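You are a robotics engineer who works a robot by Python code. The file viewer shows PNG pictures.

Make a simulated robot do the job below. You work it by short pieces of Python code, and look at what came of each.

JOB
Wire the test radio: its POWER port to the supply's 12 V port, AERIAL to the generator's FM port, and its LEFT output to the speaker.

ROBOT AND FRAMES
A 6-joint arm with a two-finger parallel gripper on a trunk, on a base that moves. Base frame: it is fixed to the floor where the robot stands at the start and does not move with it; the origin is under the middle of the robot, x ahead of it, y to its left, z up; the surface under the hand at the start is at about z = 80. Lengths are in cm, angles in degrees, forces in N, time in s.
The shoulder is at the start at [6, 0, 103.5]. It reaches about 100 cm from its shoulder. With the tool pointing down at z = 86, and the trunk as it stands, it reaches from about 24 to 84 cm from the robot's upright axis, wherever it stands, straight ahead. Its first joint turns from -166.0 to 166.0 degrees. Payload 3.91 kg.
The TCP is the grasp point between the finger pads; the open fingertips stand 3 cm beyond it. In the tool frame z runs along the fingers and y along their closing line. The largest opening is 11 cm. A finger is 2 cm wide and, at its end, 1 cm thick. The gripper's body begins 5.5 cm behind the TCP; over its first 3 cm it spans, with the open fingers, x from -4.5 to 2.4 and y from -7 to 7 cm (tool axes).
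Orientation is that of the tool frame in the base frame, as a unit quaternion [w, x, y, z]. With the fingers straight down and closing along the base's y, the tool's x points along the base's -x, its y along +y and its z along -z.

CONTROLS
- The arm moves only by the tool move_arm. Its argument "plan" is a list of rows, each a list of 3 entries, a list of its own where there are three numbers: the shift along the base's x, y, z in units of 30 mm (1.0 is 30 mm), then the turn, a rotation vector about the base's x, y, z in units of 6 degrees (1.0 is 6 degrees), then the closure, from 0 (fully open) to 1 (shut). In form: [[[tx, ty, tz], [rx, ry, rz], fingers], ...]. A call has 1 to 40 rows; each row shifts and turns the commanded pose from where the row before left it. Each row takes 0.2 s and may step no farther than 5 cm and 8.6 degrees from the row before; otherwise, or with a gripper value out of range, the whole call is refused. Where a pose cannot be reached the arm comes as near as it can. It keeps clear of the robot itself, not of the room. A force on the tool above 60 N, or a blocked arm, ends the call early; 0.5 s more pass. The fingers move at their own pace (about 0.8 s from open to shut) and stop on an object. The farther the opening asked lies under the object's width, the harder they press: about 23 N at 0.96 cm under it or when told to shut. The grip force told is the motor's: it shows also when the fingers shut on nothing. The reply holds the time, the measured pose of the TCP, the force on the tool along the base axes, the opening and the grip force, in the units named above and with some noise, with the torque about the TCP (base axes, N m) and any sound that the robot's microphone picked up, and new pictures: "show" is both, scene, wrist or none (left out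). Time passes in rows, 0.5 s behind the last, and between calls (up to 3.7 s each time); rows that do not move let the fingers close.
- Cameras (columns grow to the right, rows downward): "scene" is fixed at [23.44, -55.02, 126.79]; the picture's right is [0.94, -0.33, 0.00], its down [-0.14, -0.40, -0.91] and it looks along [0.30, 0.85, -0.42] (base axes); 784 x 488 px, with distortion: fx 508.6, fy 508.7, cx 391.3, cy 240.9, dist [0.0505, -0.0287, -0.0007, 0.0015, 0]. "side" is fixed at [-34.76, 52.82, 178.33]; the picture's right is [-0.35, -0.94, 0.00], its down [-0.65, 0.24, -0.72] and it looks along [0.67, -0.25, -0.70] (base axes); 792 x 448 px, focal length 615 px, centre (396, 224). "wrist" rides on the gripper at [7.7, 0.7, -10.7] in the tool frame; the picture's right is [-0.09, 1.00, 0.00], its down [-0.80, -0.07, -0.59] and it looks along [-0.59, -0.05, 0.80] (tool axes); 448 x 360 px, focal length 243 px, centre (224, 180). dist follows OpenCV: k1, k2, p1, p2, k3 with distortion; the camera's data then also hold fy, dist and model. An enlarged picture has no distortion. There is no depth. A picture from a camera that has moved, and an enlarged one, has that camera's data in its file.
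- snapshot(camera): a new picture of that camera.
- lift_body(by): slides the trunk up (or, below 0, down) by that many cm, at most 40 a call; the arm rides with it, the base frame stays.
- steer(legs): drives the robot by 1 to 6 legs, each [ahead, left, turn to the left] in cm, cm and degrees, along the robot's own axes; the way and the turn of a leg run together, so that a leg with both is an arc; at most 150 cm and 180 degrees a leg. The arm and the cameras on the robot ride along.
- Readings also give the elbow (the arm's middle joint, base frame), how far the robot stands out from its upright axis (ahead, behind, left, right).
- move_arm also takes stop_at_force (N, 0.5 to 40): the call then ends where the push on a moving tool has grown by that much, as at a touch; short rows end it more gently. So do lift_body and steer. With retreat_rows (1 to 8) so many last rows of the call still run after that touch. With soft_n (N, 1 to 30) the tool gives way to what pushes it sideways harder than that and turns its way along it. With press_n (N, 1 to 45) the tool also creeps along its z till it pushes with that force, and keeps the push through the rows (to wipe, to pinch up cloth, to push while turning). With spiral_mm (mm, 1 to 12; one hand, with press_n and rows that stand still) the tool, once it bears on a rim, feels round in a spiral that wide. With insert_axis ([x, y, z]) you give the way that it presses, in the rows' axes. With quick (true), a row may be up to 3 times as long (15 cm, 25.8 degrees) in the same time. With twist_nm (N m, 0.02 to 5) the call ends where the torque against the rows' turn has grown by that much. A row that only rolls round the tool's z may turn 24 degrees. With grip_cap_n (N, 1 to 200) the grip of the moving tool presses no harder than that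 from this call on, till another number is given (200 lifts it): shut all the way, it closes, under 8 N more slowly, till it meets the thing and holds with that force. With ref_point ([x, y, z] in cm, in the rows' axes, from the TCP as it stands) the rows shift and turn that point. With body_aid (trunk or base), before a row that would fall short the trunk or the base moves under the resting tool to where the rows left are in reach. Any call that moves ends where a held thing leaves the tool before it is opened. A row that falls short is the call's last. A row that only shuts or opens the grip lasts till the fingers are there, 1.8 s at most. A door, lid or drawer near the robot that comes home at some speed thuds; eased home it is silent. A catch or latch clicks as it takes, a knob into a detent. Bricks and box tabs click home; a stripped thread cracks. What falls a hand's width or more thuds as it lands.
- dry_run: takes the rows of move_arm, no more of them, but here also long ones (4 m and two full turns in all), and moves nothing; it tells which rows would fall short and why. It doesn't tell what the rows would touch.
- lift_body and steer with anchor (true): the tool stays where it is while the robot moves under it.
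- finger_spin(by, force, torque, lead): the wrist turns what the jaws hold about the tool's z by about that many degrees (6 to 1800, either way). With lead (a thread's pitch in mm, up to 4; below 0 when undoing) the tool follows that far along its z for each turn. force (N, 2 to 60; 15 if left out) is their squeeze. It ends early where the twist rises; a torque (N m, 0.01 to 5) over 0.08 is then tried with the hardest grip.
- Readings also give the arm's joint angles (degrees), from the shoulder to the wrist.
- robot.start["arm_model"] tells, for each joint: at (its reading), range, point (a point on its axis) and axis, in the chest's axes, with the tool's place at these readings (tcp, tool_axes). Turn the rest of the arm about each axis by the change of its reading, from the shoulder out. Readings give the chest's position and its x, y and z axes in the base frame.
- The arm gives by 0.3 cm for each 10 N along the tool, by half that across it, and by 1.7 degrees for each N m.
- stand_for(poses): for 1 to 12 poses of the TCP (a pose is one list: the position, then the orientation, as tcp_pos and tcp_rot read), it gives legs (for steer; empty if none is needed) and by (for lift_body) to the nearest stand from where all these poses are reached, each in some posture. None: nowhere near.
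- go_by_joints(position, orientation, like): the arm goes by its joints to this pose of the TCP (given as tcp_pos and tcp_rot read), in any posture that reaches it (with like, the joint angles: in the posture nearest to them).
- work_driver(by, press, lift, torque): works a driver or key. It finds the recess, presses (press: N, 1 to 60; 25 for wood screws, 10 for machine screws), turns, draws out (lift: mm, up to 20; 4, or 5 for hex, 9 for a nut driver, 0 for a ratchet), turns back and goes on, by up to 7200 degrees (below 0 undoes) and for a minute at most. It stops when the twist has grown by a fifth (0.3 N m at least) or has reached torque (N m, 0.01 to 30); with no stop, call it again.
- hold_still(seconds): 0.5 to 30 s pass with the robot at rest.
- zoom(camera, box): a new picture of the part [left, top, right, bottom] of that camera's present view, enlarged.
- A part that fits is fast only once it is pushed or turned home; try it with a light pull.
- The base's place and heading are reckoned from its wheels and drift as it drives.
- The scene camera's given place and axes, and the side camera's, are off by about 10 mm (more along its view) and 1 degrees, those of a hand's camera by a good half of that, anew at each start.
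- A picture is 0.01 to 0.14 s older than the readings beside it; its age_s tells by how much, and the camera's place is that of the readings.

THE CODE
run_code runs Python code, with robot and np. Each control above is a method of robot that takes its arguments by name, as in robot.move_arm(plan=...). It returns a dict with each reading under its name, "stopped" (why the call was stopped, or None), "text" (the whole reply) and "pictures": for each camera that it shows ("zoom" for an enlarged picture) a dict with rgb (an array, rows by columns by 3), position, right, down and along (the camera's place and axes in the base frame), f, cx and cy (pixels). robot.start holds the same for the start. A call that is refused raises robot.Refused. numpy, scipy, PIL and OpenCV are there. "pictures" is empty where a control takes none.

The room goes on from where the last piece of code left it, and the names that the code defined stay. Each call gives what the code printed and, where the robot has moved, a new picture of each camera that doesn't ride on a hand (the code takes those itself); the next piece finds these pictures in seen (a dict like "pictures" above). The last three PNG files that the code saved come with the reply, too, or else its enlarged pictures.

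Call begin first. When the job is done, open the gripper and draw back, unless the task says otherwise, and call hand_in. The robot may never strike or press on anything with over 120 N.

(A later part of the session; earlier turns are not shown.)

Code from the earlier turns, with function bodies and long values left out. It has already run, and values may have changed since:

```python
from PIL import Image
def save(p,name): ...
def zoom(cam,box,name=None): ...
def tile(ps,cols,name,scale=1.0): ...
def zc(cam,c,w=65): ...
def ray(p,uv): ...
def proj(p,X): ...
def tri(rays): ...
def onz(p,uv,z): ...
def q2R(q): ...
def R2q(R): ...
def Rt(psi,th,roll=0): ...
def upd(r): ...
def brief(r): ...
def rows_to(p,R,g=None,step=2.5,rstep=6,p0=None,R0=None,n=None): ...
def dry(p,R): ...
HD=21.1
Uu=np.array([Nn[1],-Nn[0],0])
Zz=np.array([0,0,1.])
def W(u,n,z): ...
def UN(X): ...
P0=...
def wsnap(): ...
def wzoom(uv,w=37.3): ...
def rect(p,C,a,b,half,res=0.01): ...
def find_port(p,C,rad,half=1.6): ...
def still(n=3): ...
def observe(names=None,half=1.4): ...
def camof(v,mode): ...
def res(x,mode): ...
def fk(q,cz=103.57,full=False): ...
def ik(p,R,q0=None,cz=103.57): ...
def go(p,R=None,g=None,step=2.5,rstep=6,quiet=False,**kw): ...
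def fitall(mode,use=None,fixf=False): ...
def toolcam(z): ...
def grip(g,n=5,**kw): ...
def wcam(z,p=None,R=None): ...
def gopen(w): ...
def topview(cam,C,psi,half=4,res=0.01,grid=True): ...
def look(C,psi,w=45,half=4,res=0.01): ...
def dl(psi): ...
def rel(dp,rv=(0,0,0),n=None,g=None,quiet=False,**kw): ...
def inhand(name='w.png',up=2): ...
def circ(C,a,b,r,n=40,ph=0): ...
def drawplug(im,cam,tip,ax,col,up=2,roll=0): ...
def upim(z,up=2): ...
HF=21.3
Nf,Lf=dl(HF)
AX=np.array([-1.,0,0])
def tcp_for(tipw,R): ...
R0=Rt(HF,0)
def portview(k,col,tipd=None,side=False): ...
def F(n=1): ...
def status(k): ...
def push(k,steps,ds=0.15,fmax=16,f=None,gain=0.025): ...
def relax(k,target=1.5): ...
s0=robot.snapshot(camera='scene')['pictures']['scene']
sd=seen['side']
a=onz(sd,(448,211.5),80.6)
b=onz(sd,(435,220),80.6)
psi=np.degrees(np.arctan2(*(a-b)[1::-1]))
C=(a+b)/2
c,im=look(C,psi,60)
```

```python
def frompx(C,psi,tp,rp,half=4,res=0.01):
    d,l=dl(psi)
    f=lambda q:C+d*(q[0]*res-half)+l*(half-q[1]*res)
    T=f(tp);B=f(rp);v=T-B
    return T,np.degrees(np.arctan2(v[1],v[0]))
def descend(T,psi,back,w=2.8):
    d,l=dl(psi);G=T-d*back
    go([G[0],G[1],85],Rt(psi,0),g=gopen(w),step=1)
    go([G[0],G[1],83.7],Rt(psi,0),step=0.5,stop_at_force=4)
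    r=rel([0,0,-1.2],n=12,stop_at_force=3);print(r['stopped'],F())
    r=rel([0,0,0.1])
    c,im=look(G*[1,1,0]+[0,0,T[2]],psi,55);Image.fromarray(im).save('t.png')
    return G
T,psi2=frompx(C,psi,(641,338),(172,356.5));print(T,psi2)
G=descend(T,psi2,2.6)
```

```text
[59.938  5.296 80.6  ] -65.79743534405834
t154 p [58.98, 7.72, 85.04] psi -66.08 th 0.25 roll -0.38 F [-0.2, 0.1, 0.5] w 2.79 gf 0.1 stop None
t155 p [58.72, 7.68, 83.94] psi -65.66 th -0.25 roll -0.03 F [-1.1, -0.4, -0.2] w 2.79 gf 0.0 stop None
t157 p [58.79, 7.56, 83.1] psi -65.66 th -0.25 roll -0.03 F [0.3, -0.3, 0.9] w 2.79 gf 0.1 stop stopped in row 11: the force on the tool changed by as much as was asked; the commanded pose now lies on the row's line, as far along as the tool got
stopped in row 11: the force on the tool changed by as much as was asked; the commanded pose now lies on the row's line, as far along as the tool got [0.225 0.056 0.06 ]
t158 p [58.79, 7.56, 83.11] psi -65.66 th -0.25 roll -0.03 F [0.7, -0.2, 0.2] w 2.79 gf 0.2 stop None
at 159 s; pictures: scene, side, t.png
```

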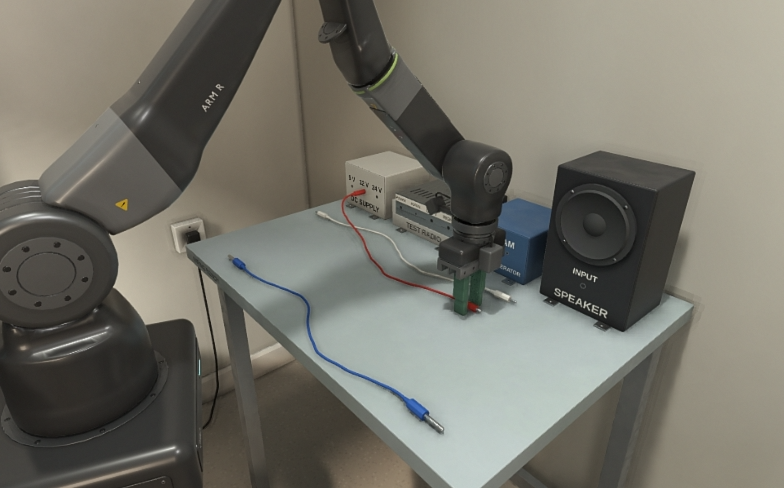

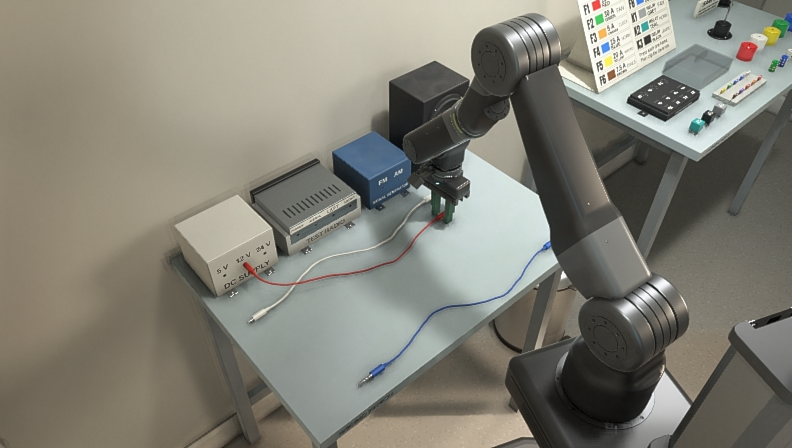

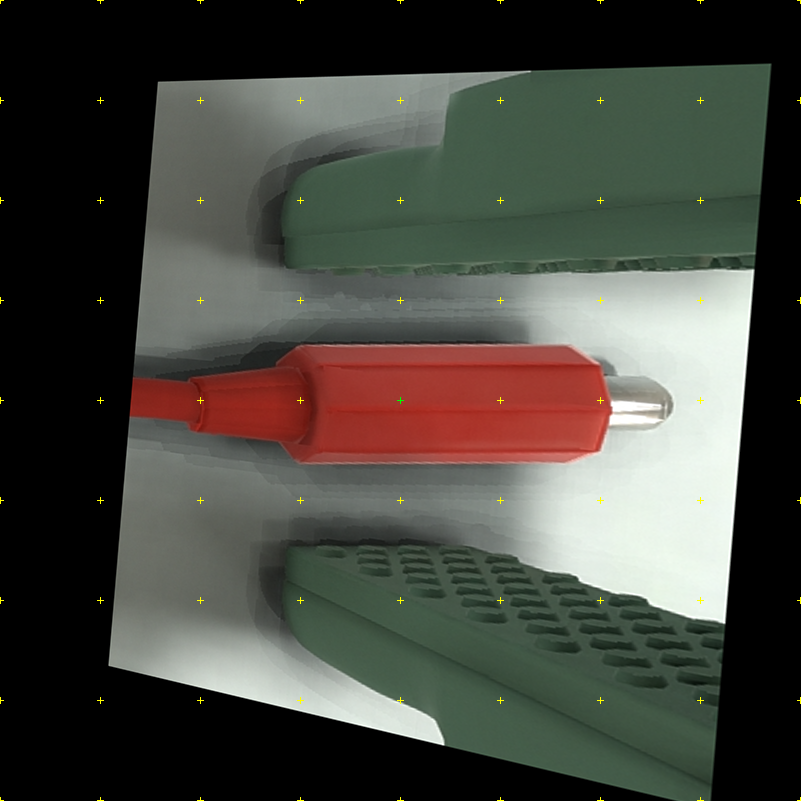

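```python
grip(gopen(1.6),3);grip(1.0,5)
z0=inhand(None)
r=rel(-1.5*Uu+[0,0,3],n=4)
r=go(W(24,-15,91),Rt(-30,0),step=1.2,rstep=4,stop_at_force=6)
r=go(W(17,-17,92),Rt(HF,0),step=1.2,rstep=4,stop_at_force=6)
z1_=inhand(None)
im=upim(z1_);drawplug(im,toolcam(z1_),np.array([-2.6,0,2.6]),np.array([-1.,0,0]),'r');Image.fromarray(im).save('w1.png')
```

```text
t160 p [58.75, 7.54, 83.14] psi -65.66 th -0.25 roll -0.03 F [0.6, 1.1, 0.1] w 1.58 gf 0.1 stop None
t162 p [58.83, 7.5, 83.25] psi -65.76 th -0.13 roll -0.22 F [-0.1, -0.2, 1.1] w 1.06 gf 23.4 stop None
t164 p [58.16, 9.1, 86.09] psi -65.76 th -0.19 roll -0.12 F [0.1, 0.4, 0.5] w 1.06 gf 23.0 stop None
t168 p [53.41, 12.75, 90.99] psi -30.27 th -0.28 roll 0.16 F [0.9, -0.4, 0.8] w 1.06 gf 22.6 stop None
t171 p [49.21, 18.61, 92.18] psi 21.45 th 0.11 roll -0.02 F [0.1, 1.1, 0.0] w 1.06 gf 23.0 stop None
at 172 s; pictures: scene, side, w1.png
```

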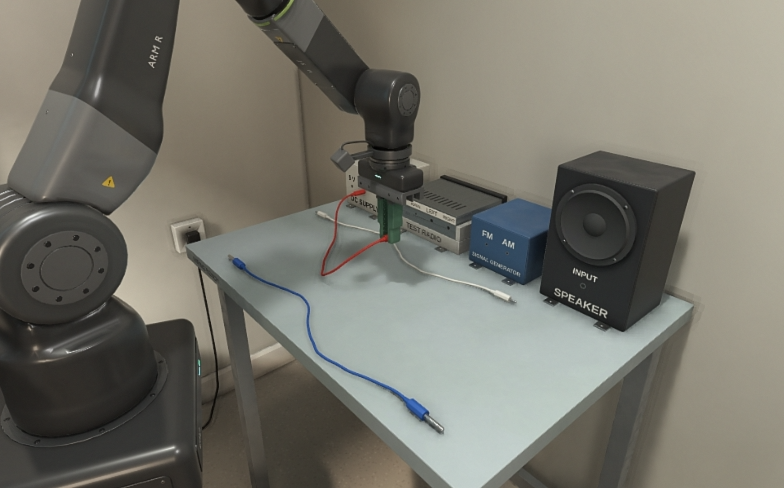

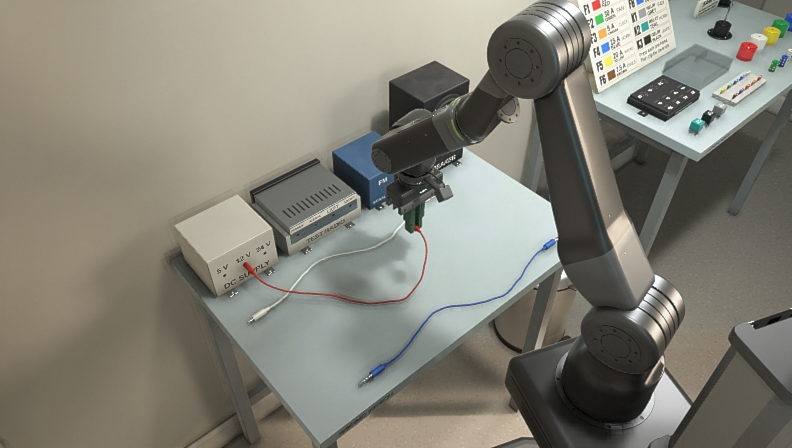

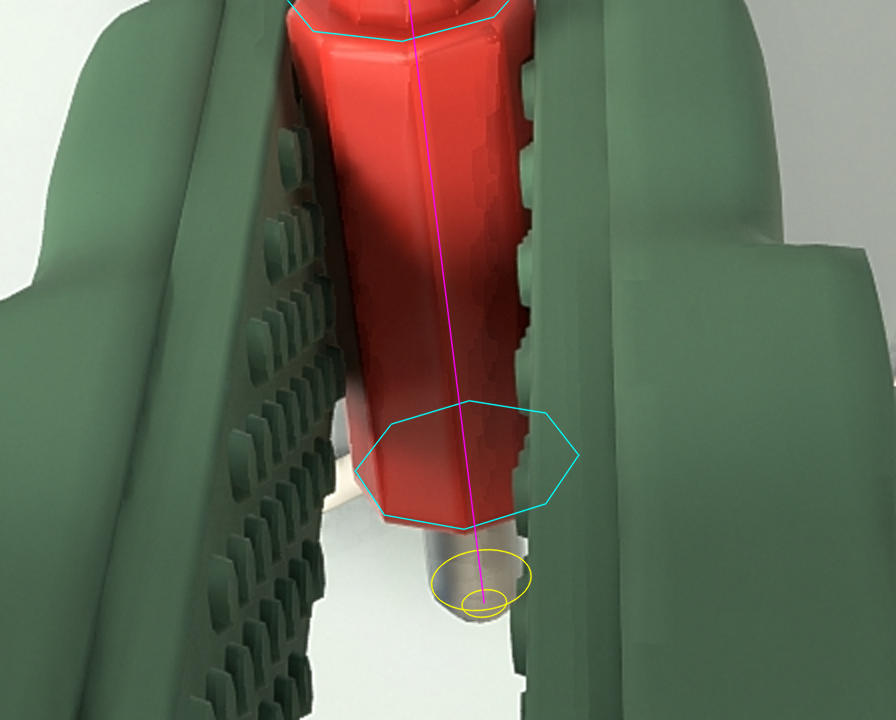

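```python
TIP=np.array([-2.65,0,2.6])
r=go(W(3,-12,90),R0,step=1.2,stop_at_force=6)
r=go(tcp_for(P0['POWER']-3*Nf+[0,0,0.3],R0),R0,step=1.0,stop_at_force=6)
r=go(tcp_for(P0['POWER']-0.6*Nf+[0,0,-0.03],R0),R0,step=0.4,stop_at_force=4)
zw,zs=portview('POWER','r')
```

```text
t178 p [48.5, 33.55, 89.87] psi 21.43 th -0.02 roll -0.11 F [0.1, 0.7, -0.7] w 1.06 gf 22.8 stop None
t182 p [54.11, 38.82, 87.8] psi 21.43 th 0.00 roll 0.00 F [-0.4, -0.7, -0.4] w 1.06 gf 22.8 stop None
t184 p [56.43, 39.57, 87.71] psi 21.43 th 0.00 roll 0.00 F [0.1, 0.0, 0.2] w 1.06 gf 23.2 stop None
tip-port: left -0.086 along -0.617 up 0.120
at 185 s; pictures: scene, side, w.png, s.png
```

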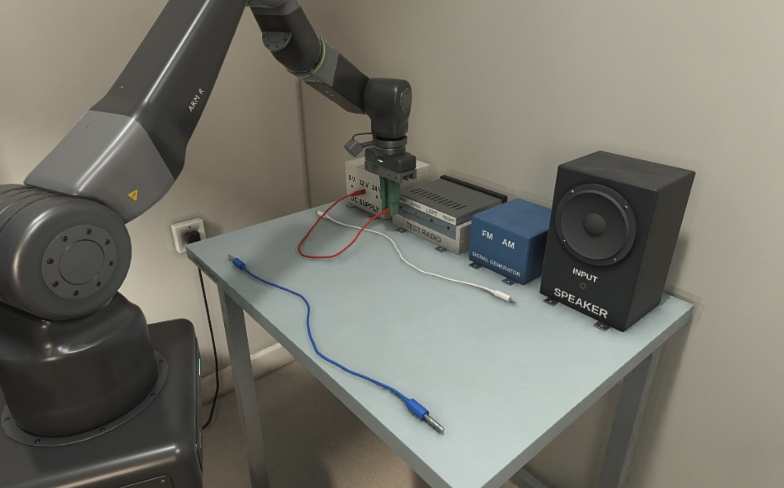

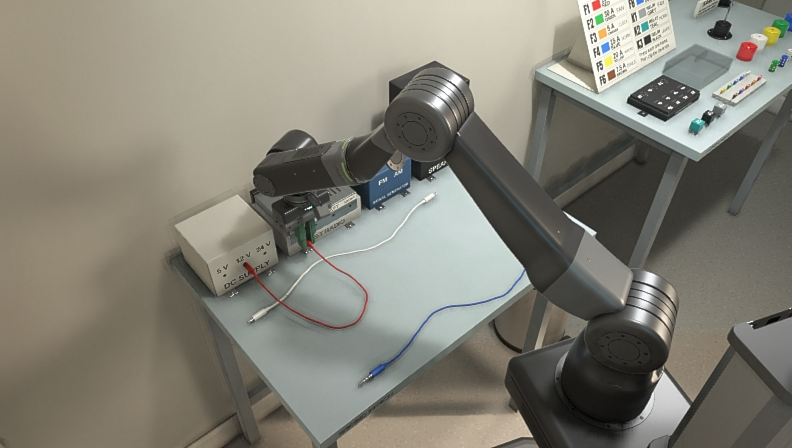

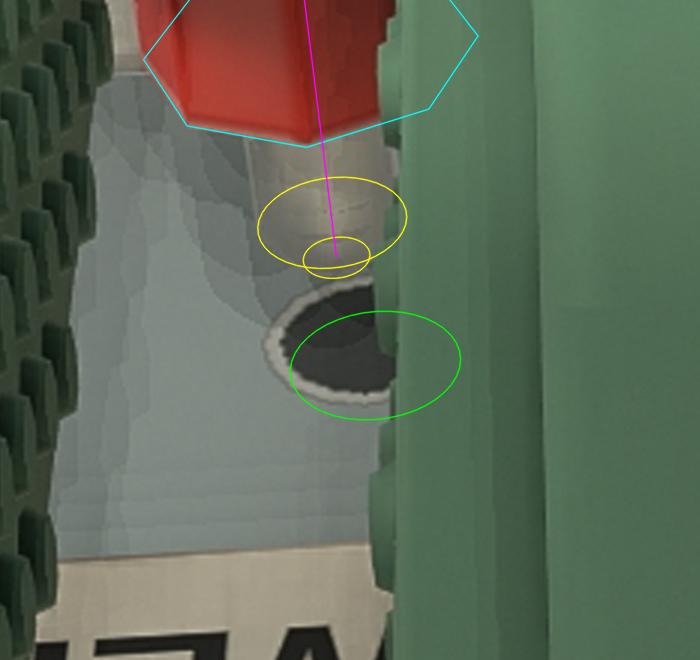

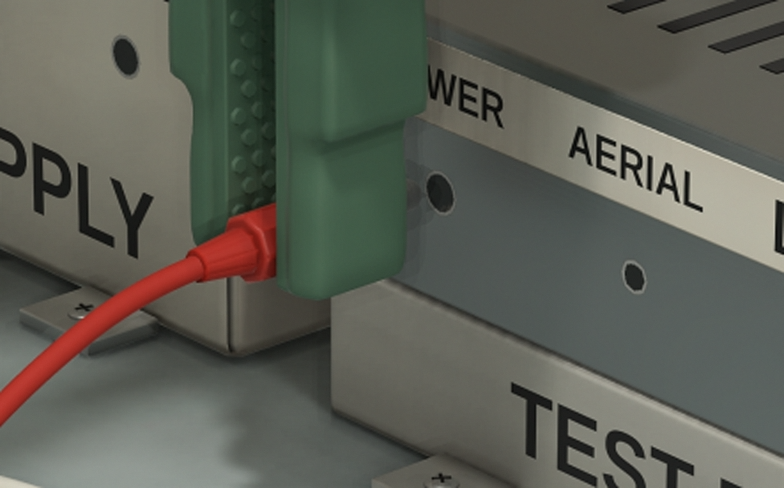

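```python
r=rel(0.04*Lf+[0,0,-0.1],n=1,quiet=True);status('POWER')
for i in range(3):
    r=rel(0.3*Nf,n=4,stop_at_force=6,quiet=True);a,f=status('POWER')
    if r['stopped']: print(r['stopped']);break
zw,zs=portview('POWER','r')
```

```text
tip left 0.01 along -0.48 up -0.09 | F left 0.3 along -0.0 up 0.1 w 1.06
   tip left 0.08 along -0.21 up -0.06 | F left 0.1 along -0.1 up -0.0 w 1.06
   tip left 0.04 along 0.06 up -0.08 | F left -0.5 along -0.0 up -0.4 w 1.08
   tip left 0.05 along 0.16 up -0.07 | F left -0.2 along -3.0 up -1.1 w 1.08
tip-port: left 0.050 along 0.157 up -0.071
at 192 s; pictures: scene, side, w.png, s.png
```

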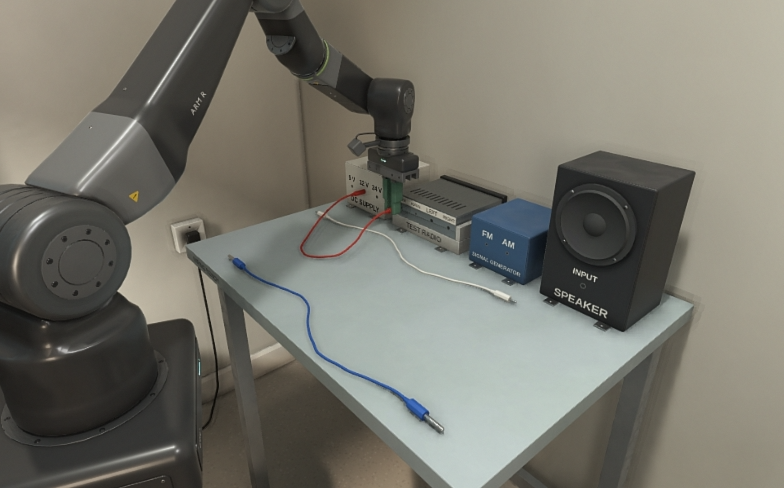

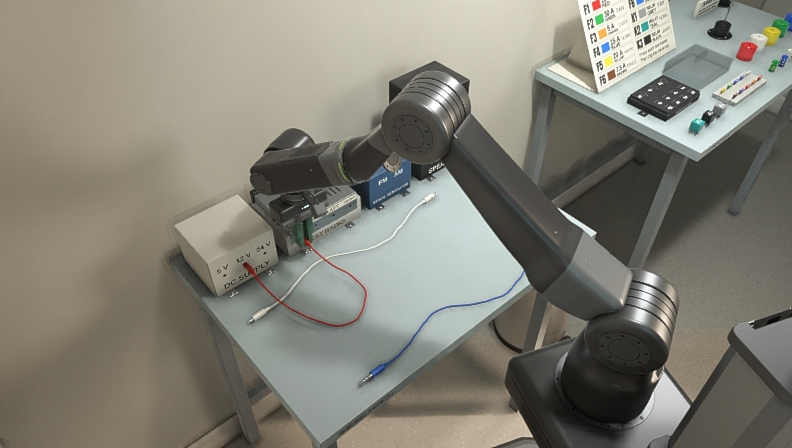

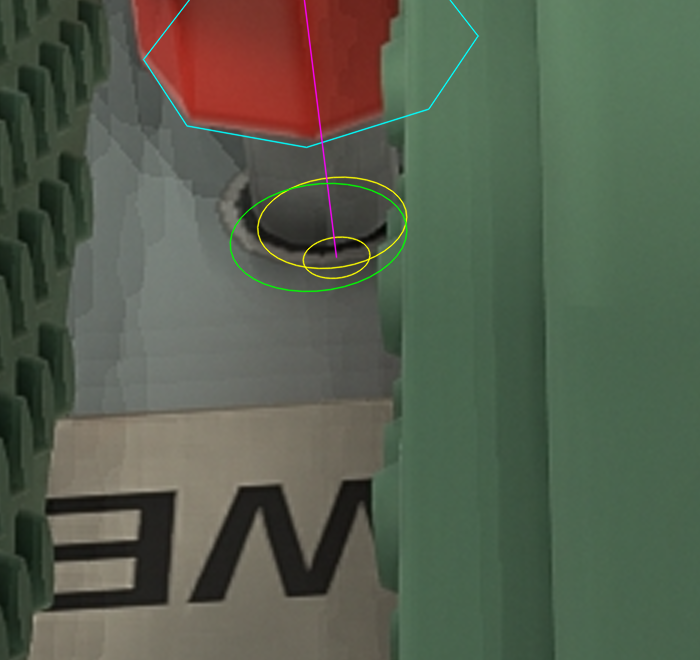

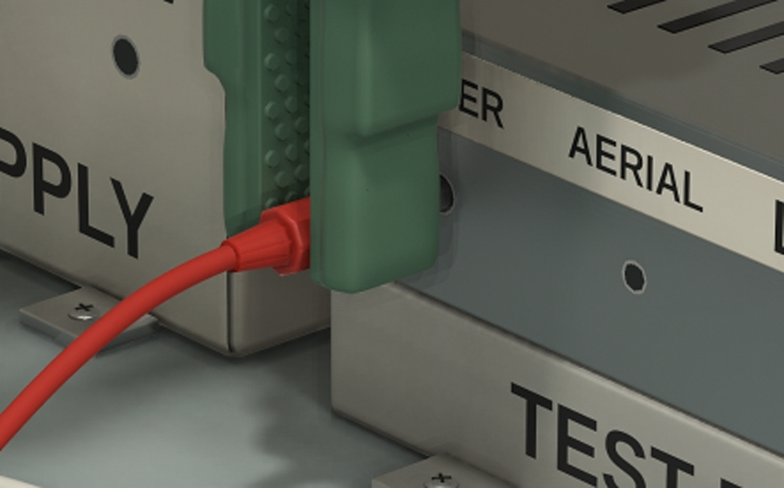

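```python
f=push('POWER',12,fmax=15)
zw,zs=portview('POWER','r')
```

```text
tip left 0.08 along 0.32 up -0.05 | F left -1.8 along -5.1 up 1.1 w 1.08
   tip left -0.01 along 0.52 up -0.18 | F left -0.8 along -6.6 up 1.3 w 1.08
   tip left -0.00 along 0.56 up -0.18 | F left -0.2 along -8.1 up 1.2 w 1.08
   tip left 0.13 along 0.52 up -0.09 | F left -0.8 along -10.2 up 0.2 w 1.08
   tip left -0.03 along 0.83 up -0.17 | F left -0.4 along -8.7 up -0.1 w 1.08
t199 p [57.87, 40.22, 87.56] psi 21.32 th -0.61 roll -0.12 F [-8.7, -4.0, 0.1] w 1.08 gf 23.3 stop None
    ['heard: snap']
   tip left -0.02 along 0.94 up -0.07 | F left -0.2 along -8.5 up -0.3 w 1.08
   tip left -0.03 along 0.95 up -0.10 | F left -0.5 along -10.7 up -0.2 w 1.08
   tip left -0.03 along 0.94 up -0.11 | F left -1.5 along -15.7 up 0.3 w 1.08
tip-port: left -0.027 along 0.940 up -0.109
at 203 s; pictures: scene, side, w.png, s.png
```

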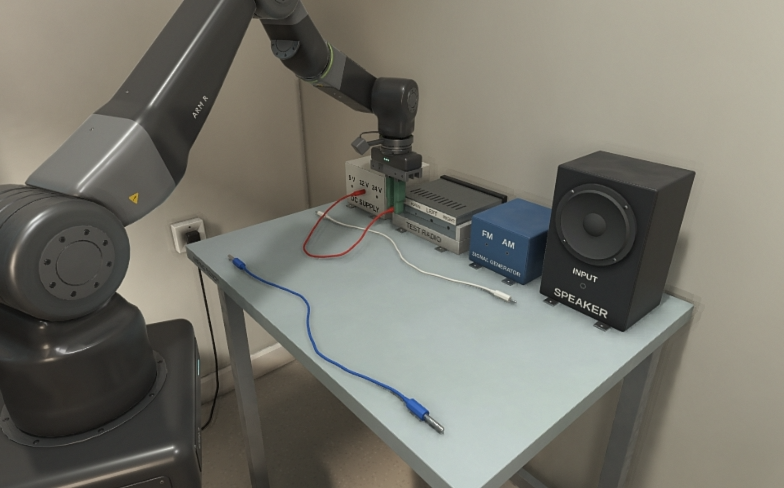

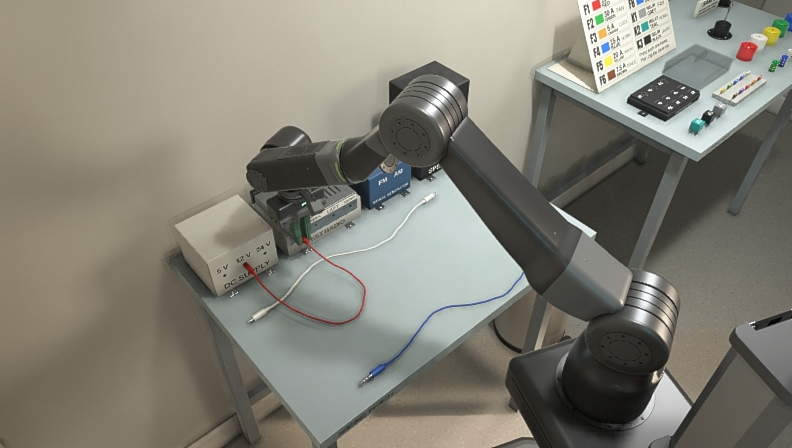

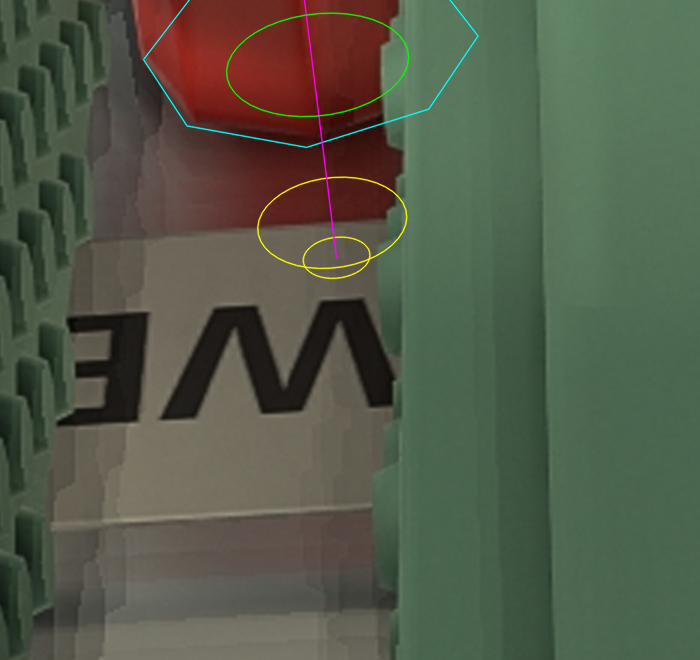

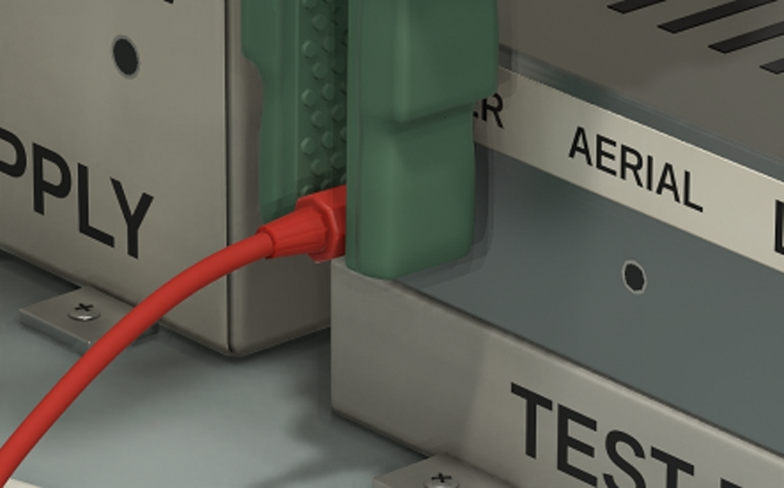

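```python
def release(k,w=2.6):
    relax(k,2.0)
    rel(0.07*Nf,n=1,quiet=True);status(k)
    grip(gopen(w),5)
    r=rel(-0.3*Nf+[0,0,3],n=6,stop_at_force=5)
    if not r['stopped']: r=rel(-3*Nf+[0,0,5],n=5)
    s0=robot.snapshot(camera='scene')['pictures']['scene']
    save(zc('scene',proj(s0,P0[k]+[0,0,1.4]-Nf*1.2),40),'s.png')
release('POWER')
r=go(W(28,-12,96),Rt(HF,0),g=gopen(9))
still(2);p=wsnap();Cw=W(32,-6,80.6);z=wzoom(proj(wcam(p),Cw),90);c=wcam(z)
Image.fromarray(topview(c,Cw,HD-90,8,0.02)).save('t.png')
```

```text
tip left -0.03 along 0.95 up -0.11 | F left -0.6 along -9.3 up 1.2 w 1.08
   tip left -0.03 along 0.95 up -0.10 | F left -0.5 along -2.8 up -0.8 w 1.08
   tip left -0.03 along 0.95 up -0.10 | F left 0.6 along -1.3 up -2.5 w 1.08
   tip left -0.03 along 0.95 up -0.10 | F left -0.7 along 0.5 up -2.9 w 1.08
   tip left -0.03 along 0.95 up -0.10 | F left -0.2 along 2.8 up -3.4 w 1.08
   tip left -0.03 along 0.95 up -0.10 | F left -1.3 along 1.5 up -2.9 w 1.08
t212 p [57.9, 40.35, 87.51] psi 21.32 th 0.31 roll 0.41 F [-1.1, 0.5, -0.7] w 2.61 gf 0.0 stop None
t214 p [57.56, 40.14, 90.62] psi 21.32 th 0.31 roll 0.41 F [-1.1, 0.2, -0.3] w 2.61 gf 0.0 stop None
t215 p [54.57, 39.06, 95.61] psi 21.32 th 0.31 roll 0.41 F [-0.7, 1.3, 0.0] w 2.61 gf 0.0 stop None
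t218 p [57.86, 10.13, 95.93] psi 21.43 th 0.07 roll -0.25 F [0.8, 0.6, -0.3] w 9.03 gf 0.0 stop None
at 219 s; pictures: scene, side, s.png, t.png
```

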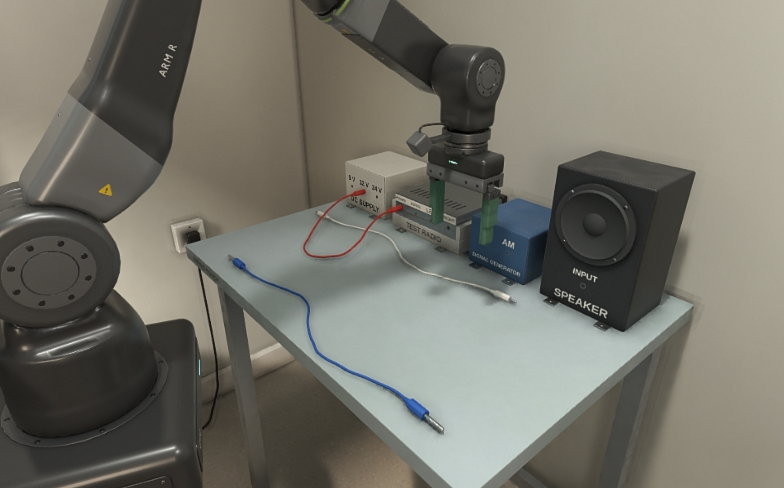

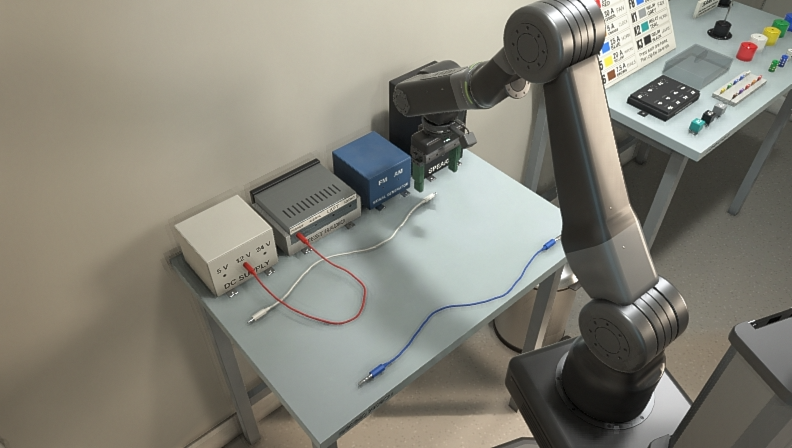

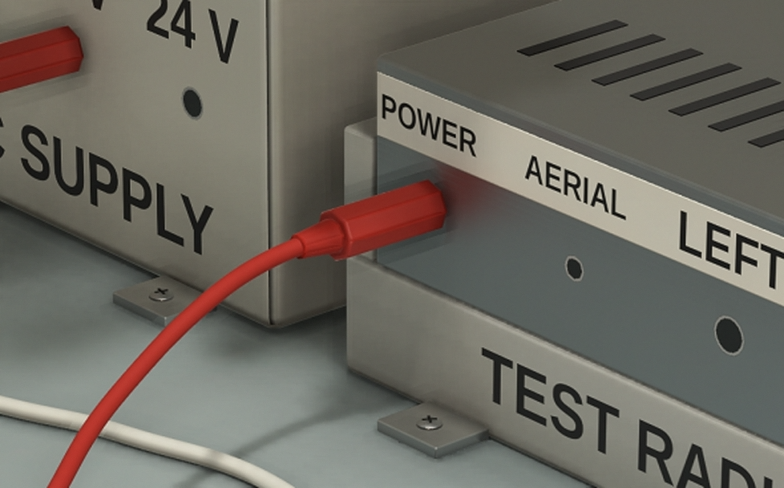

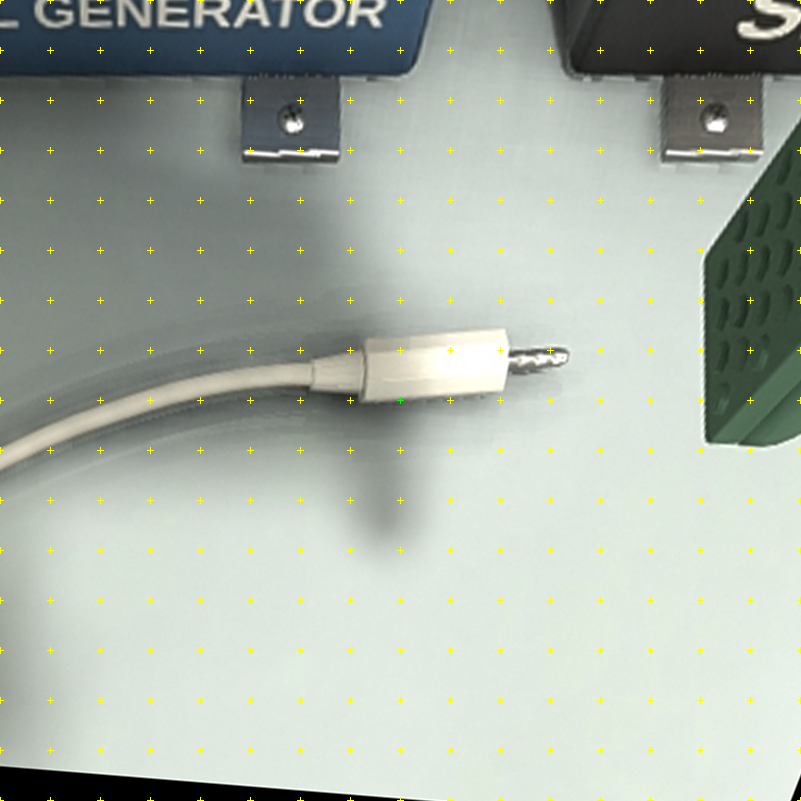

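```python
Rk=Rt(HF,18)
def tcp_tip(X,R): return np.asarray(X)-R@np.array([0,0,3.])
print(ik(tcp_tip(W(32,-3.1,80.6),Rk),Rk),ik(tcp_tip(W(32,-14,80.6),Rk),Rk))
r=go(tcp_tip(W(32,-6,88),Rk),Rk,g=gopen(0.3),step=1.5)
r=go(tcp_tip(W(32,-3.1,83),Rk),Rk,step=0.8,stop_at_force=4)
r=go(tcp_tip(W(32,-3.1,80.6),Rk),Rk,step=0.3,stop_at_force=3)
save(zc('scene',(505,255),110),'s.png')
save(wzoom(proj(toolcam(wsnap()),[0.5,0,3]),70),'w.png')
```

```text
(array([-14.1,  55.7,   0. ,  78.5,   4.7,  28.1, -11. ]), 0.0) (array([-12.2,  48.1,   0. ,  97.4,   9.5,  17. , -17.7]), 0.0)
t221 p [63.91, 8.07, 90.75] psi 21.04 th 17.83 roll 0.20 F [0.0, 0.3, 0.4] w 0.29 gf 0.0 stop None
t224 p [66.42, 9.32, 85.98] psi 21.09 th 17.88 roll -0.17 F [0.5, -0.1, 0.1] w 0.29 gf 0.1 stop None
t226 p [66.56, 9.4, 83.46] psi 21.53 th 18.10 roll 0.31 F [-1.1, 0.2, 0.5] w 0.29 gf 0.0 stop None
at 226 s; pictures: scene, side, s.png, w.png
```

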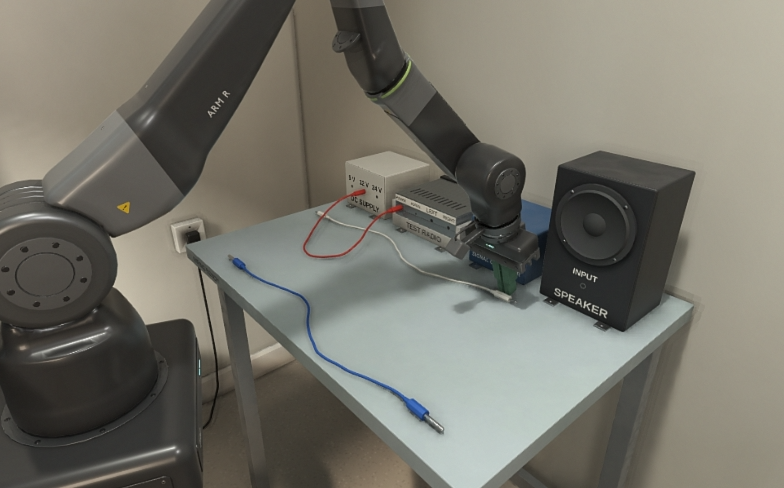

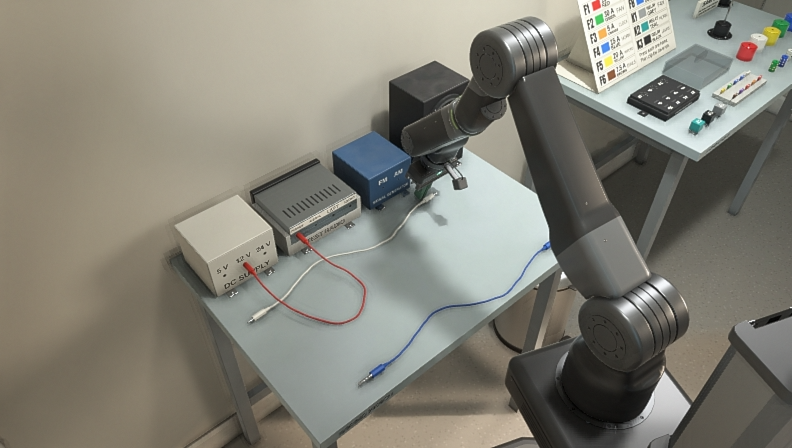

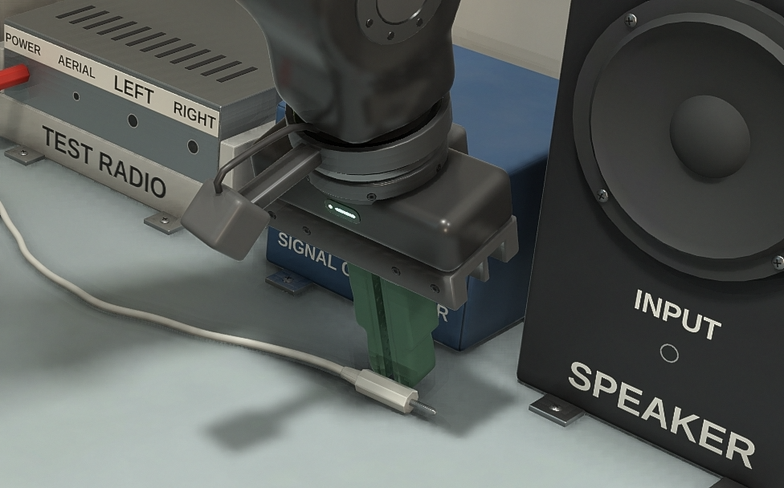

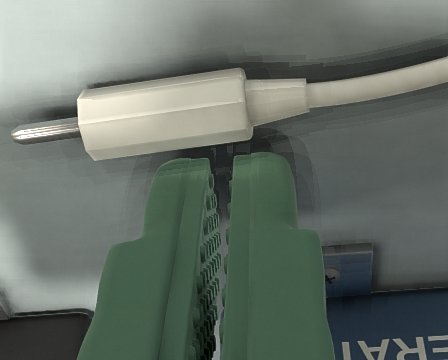

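```python
r=rel(0.4*Uu+[0,0,-0.08],n=2)
r=rel(-7*Nf,n=24,stop_at_force=5)
save(wzoom(proj(toolcam(wsnap()),[0.5,0,3]),90),'w.png')
r=rel(0.8*Nf,n=2)
r=rel([0,0,8],n=6)
```

```text
t227 p [66.6, 9.02, 83.4] psi 21.53 th 18.10 roll 0.31 F [-0.1, 0.0, 0.7] w 0.29 gf 0.0 stop None
t232 p [60.22, 6.36, 83.4] psi 21.53 th 18.21 roll 0.29 F [0.4, 0.0, 0.1] w 0.29 gf 0.0 stop None
t233 p [61.11, 6.7, 83.46] psi 21.42 th 18.10 roll 0.33 F [0.0, -0.8, 0.6] w 0.29 gf 0.1 stop None
t235 p [60.94, 6.64, 91.47] psi 21.66 th 18.12 roll 0.40 F [0.5, -0.5, 0.0] w 0.29 gf 0.1 stop None
at 235 s; pictures: scene, side, w.png
```

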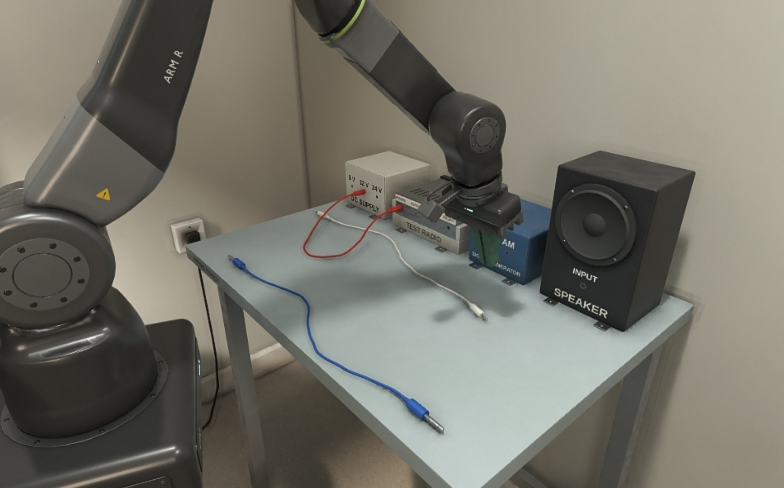

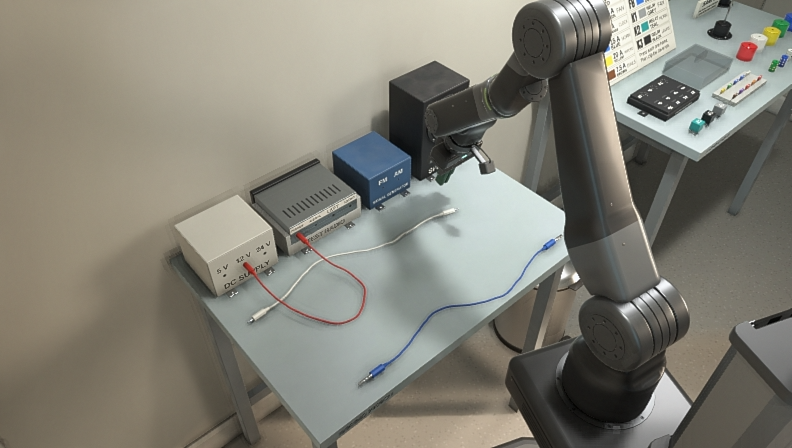

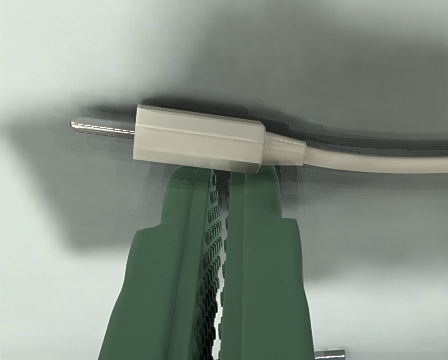

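```python
sd=seen['side']
a=onz(sd,(458,209.5),80.6);b=onz(sd,(441,214),80.6)
psi=np.degrees(np.arctan2(*(a-b)[1::-1]));C=(a+b)/2;print(psi,C,UN(C),np.linalg.norm(a-b))
r=go(W(31,-15,96),Rt(-20,0),g=gopen(4.5))
r=go([C[0],C[1],96],Rt(psi,0))
r=go([C[0],C[1],87],Rt(psi,0),step=1.5,stop_at_force=5)
c,im=look(C,psi,60);Image.fromarray(im).save('t.png')
```

```text
-89.47962358358903 [59.059  5.026 80.6  ] [ 33.297 -12.528  80.6  ] 4.328073274303963
t237 p [56.06, 6.3, 95.95] psi -19.92 th 0.19 roll -0.43 F [0.1, -0.5, 0.6] w 4.53 gf 0.0 stop None
t240 p [58.85, 5.07, 95.76] psi -89.68 th 0.00 roll 0.32 F [-0.1, 0.3, -0.6] w 4.53 gf 0.0 stop None
t244 p [59.01, 5.02, 87.15] psi -89.51 th -0.00 roll -0.49 F [0.0, 0.1, -0.3] w 4.53 gf 0.0 stop None
at 245 s; pictures: scene, side, t.png
```

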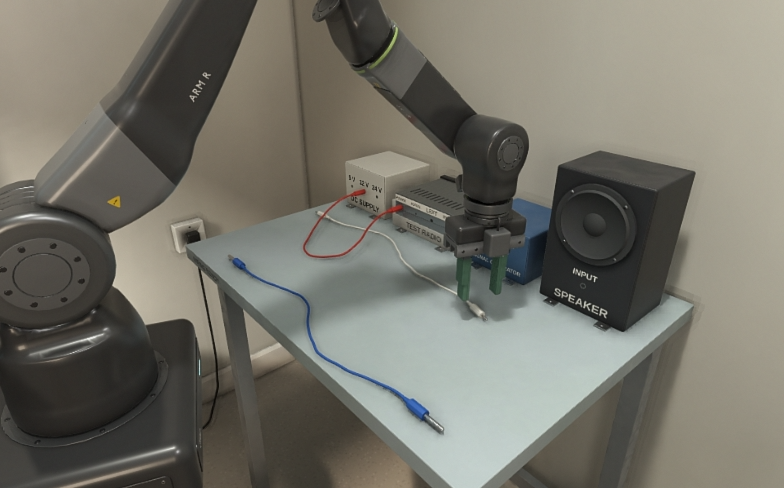

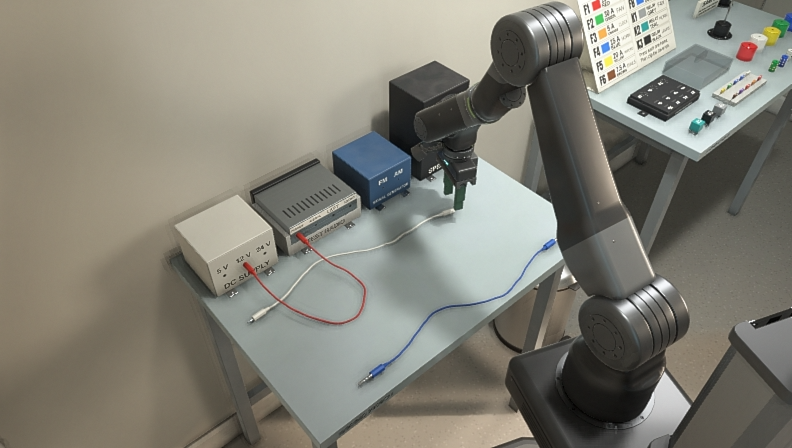

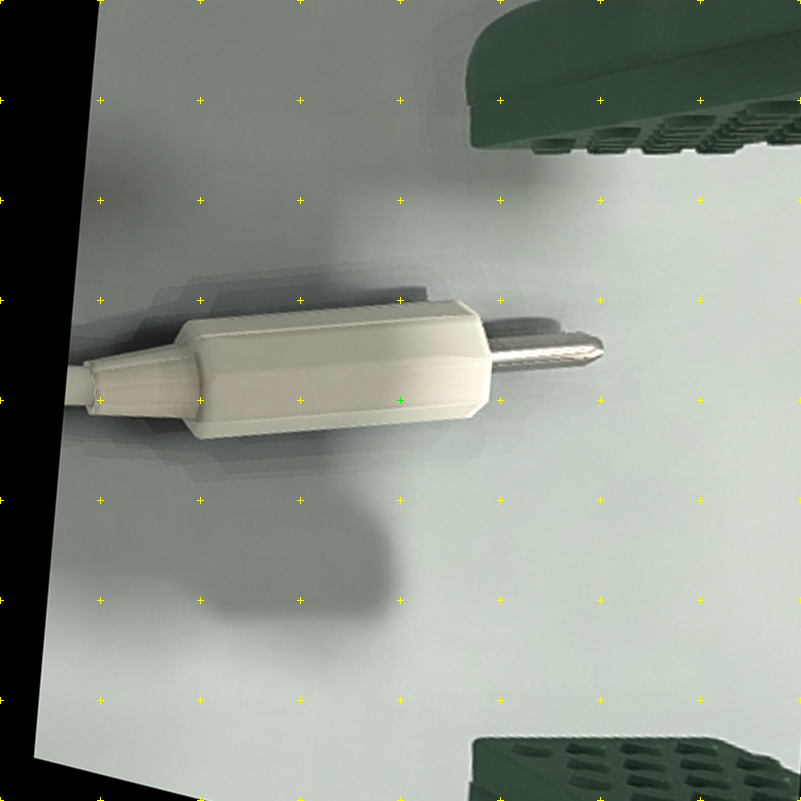

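```python
T,psi2=frompx(C,psi,(604,347),(88,388));print(T,psi2)
G=descend(T,psi2,3.05)
grip(gopen(1.6),3);grip(1.0,5)
r=rel([0,0,2],n=3)
z1_=inhand(None);TIP=np.array([-3.05,0,2.6])
im=upim(z1_);drawplug(im,toolcam(z1_),TIP,AX,'w');Image.fromarray(im).save('w1.png')
```

```text
[59.607  2.99  80.6  ] -84.93659667107087
t246 p [59.48, 6.04, 85.13] psi -84.97 th 0.10 roll 0.40 F [0.3, -0.5, -0.4] w 2.84 gf 0.1 stop None
t247 p [59.35, 5.86, 83.41] psi -84.89 th -0.08 roll -0.08 F [-0.3, -0.4, -0.7] w 2.84 gf 0.0 stop None
t249 p [59.32, 5.93, 83.08] psi -84.89 th -0.08 roll -0.08 F [-0.5, -0.6, 0.7] w 2.84 gf 0.1 stop stopped in row 8: the force on the tool changed by as much as was asked; the commanded pose now lies on the row's line, as far along as the tool got
stopped in row 8: the force on the tool changed by as much as was asked; the commanded pose now lies on the row's line, as far along as the tool got [-0.261 -0.102  0.23 ]
t250 p [59.16, 5.93, 83.06] psi -84.89 th -0.08 roll -0.08 F [-0.5, 0.1, 0.1] w 2.84 gf 0.0 stop None
t252 p [59.2, 5.94, 83.11] psi -84.89 th -0.09 roll -0.24 F [-0.6, -0.5, 0.7] w 1.62 gf 0.1 stop None
t253 p [59.41, 6.05, 83.1] psi -84.89 th -0.09 roll -0.24 F [-0.4, 0.1, 0.0] w 1.07 gf 23.0 stop None
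t254 p [59.25, 6.0, 85.06] psi -84.89 th -0.09 roll -0.24 F [1.0, 0.5, -0.5] w 1.07 gf 22.5 stop None
at 255 s; pictures: scene, side, t.png, w1.png
```

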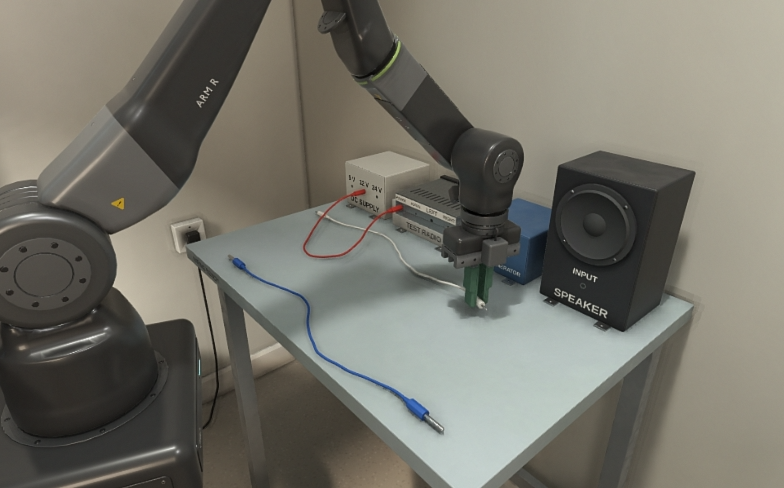

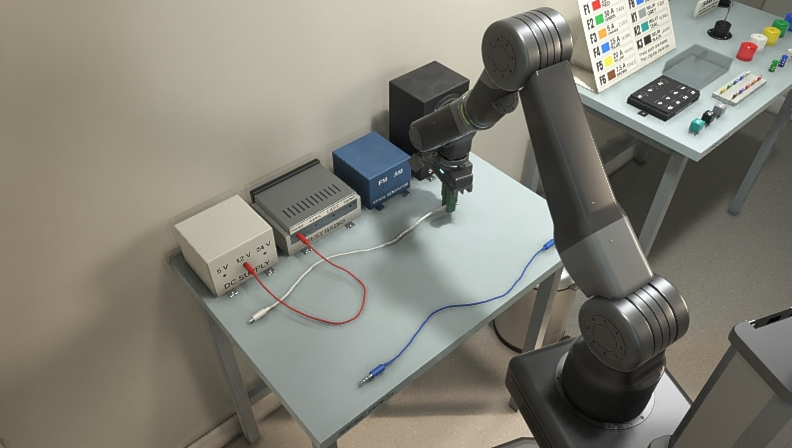

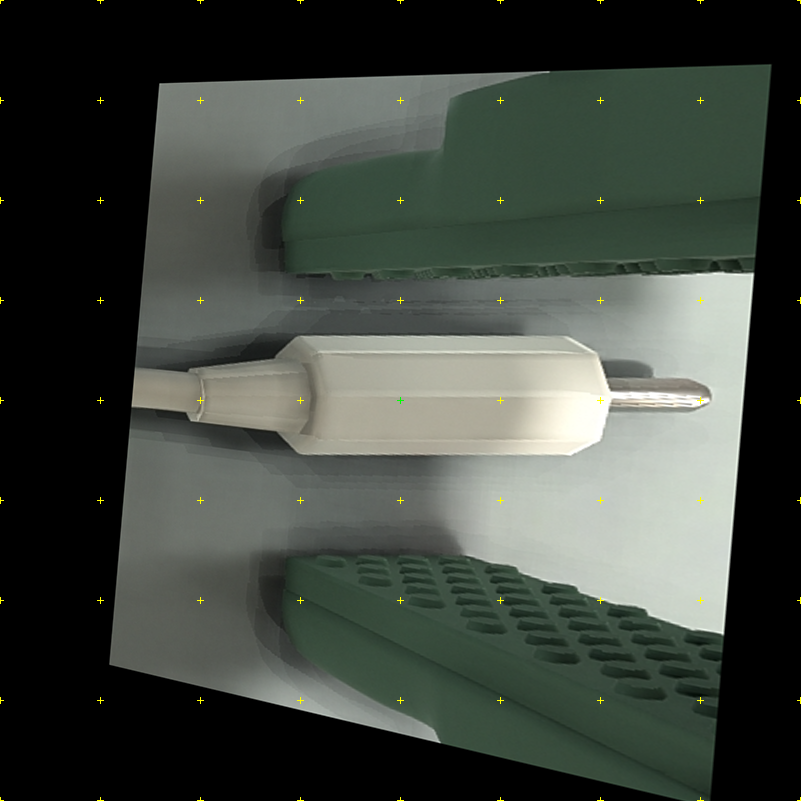

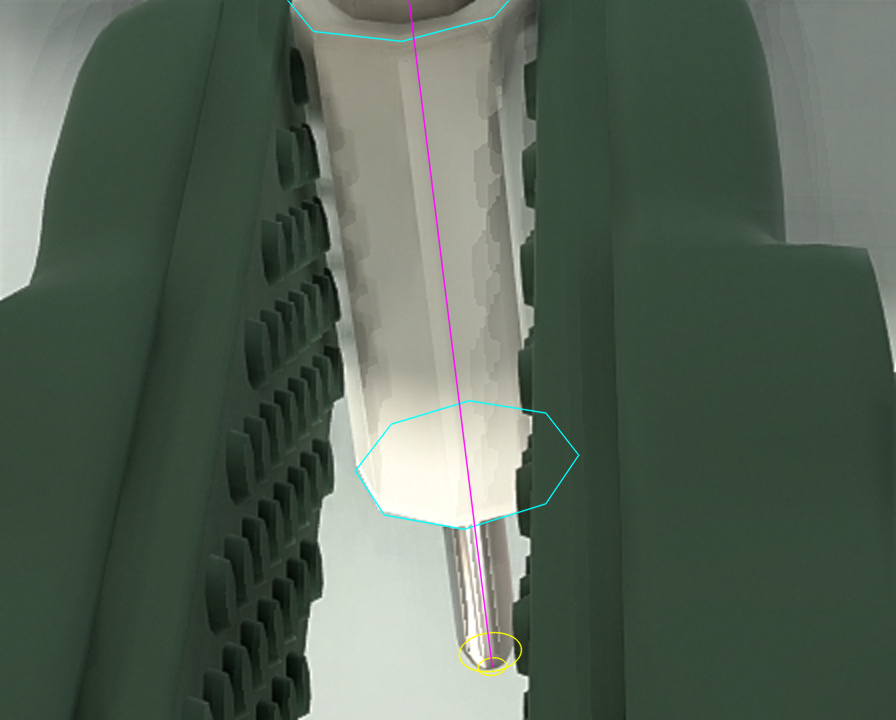

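```python
r=go(W(44,-12,85),Rt(HD-90,0),step=0.6,stop_at_force=3)
save(zoom('side',[220,220,400,340]),'s.png')
save(zoom('scene',[290,170,450,280]),'s2.png')
```

```text
t260 p [63.54, -4.92, 85.17] psi -69.06 th -0.28 roll -0.19 F [0.0, 0.3, -0.4] w 1.07 gf 22.8 stop None
at 261 s; pictures: scene, side, s.png, s2.png
```

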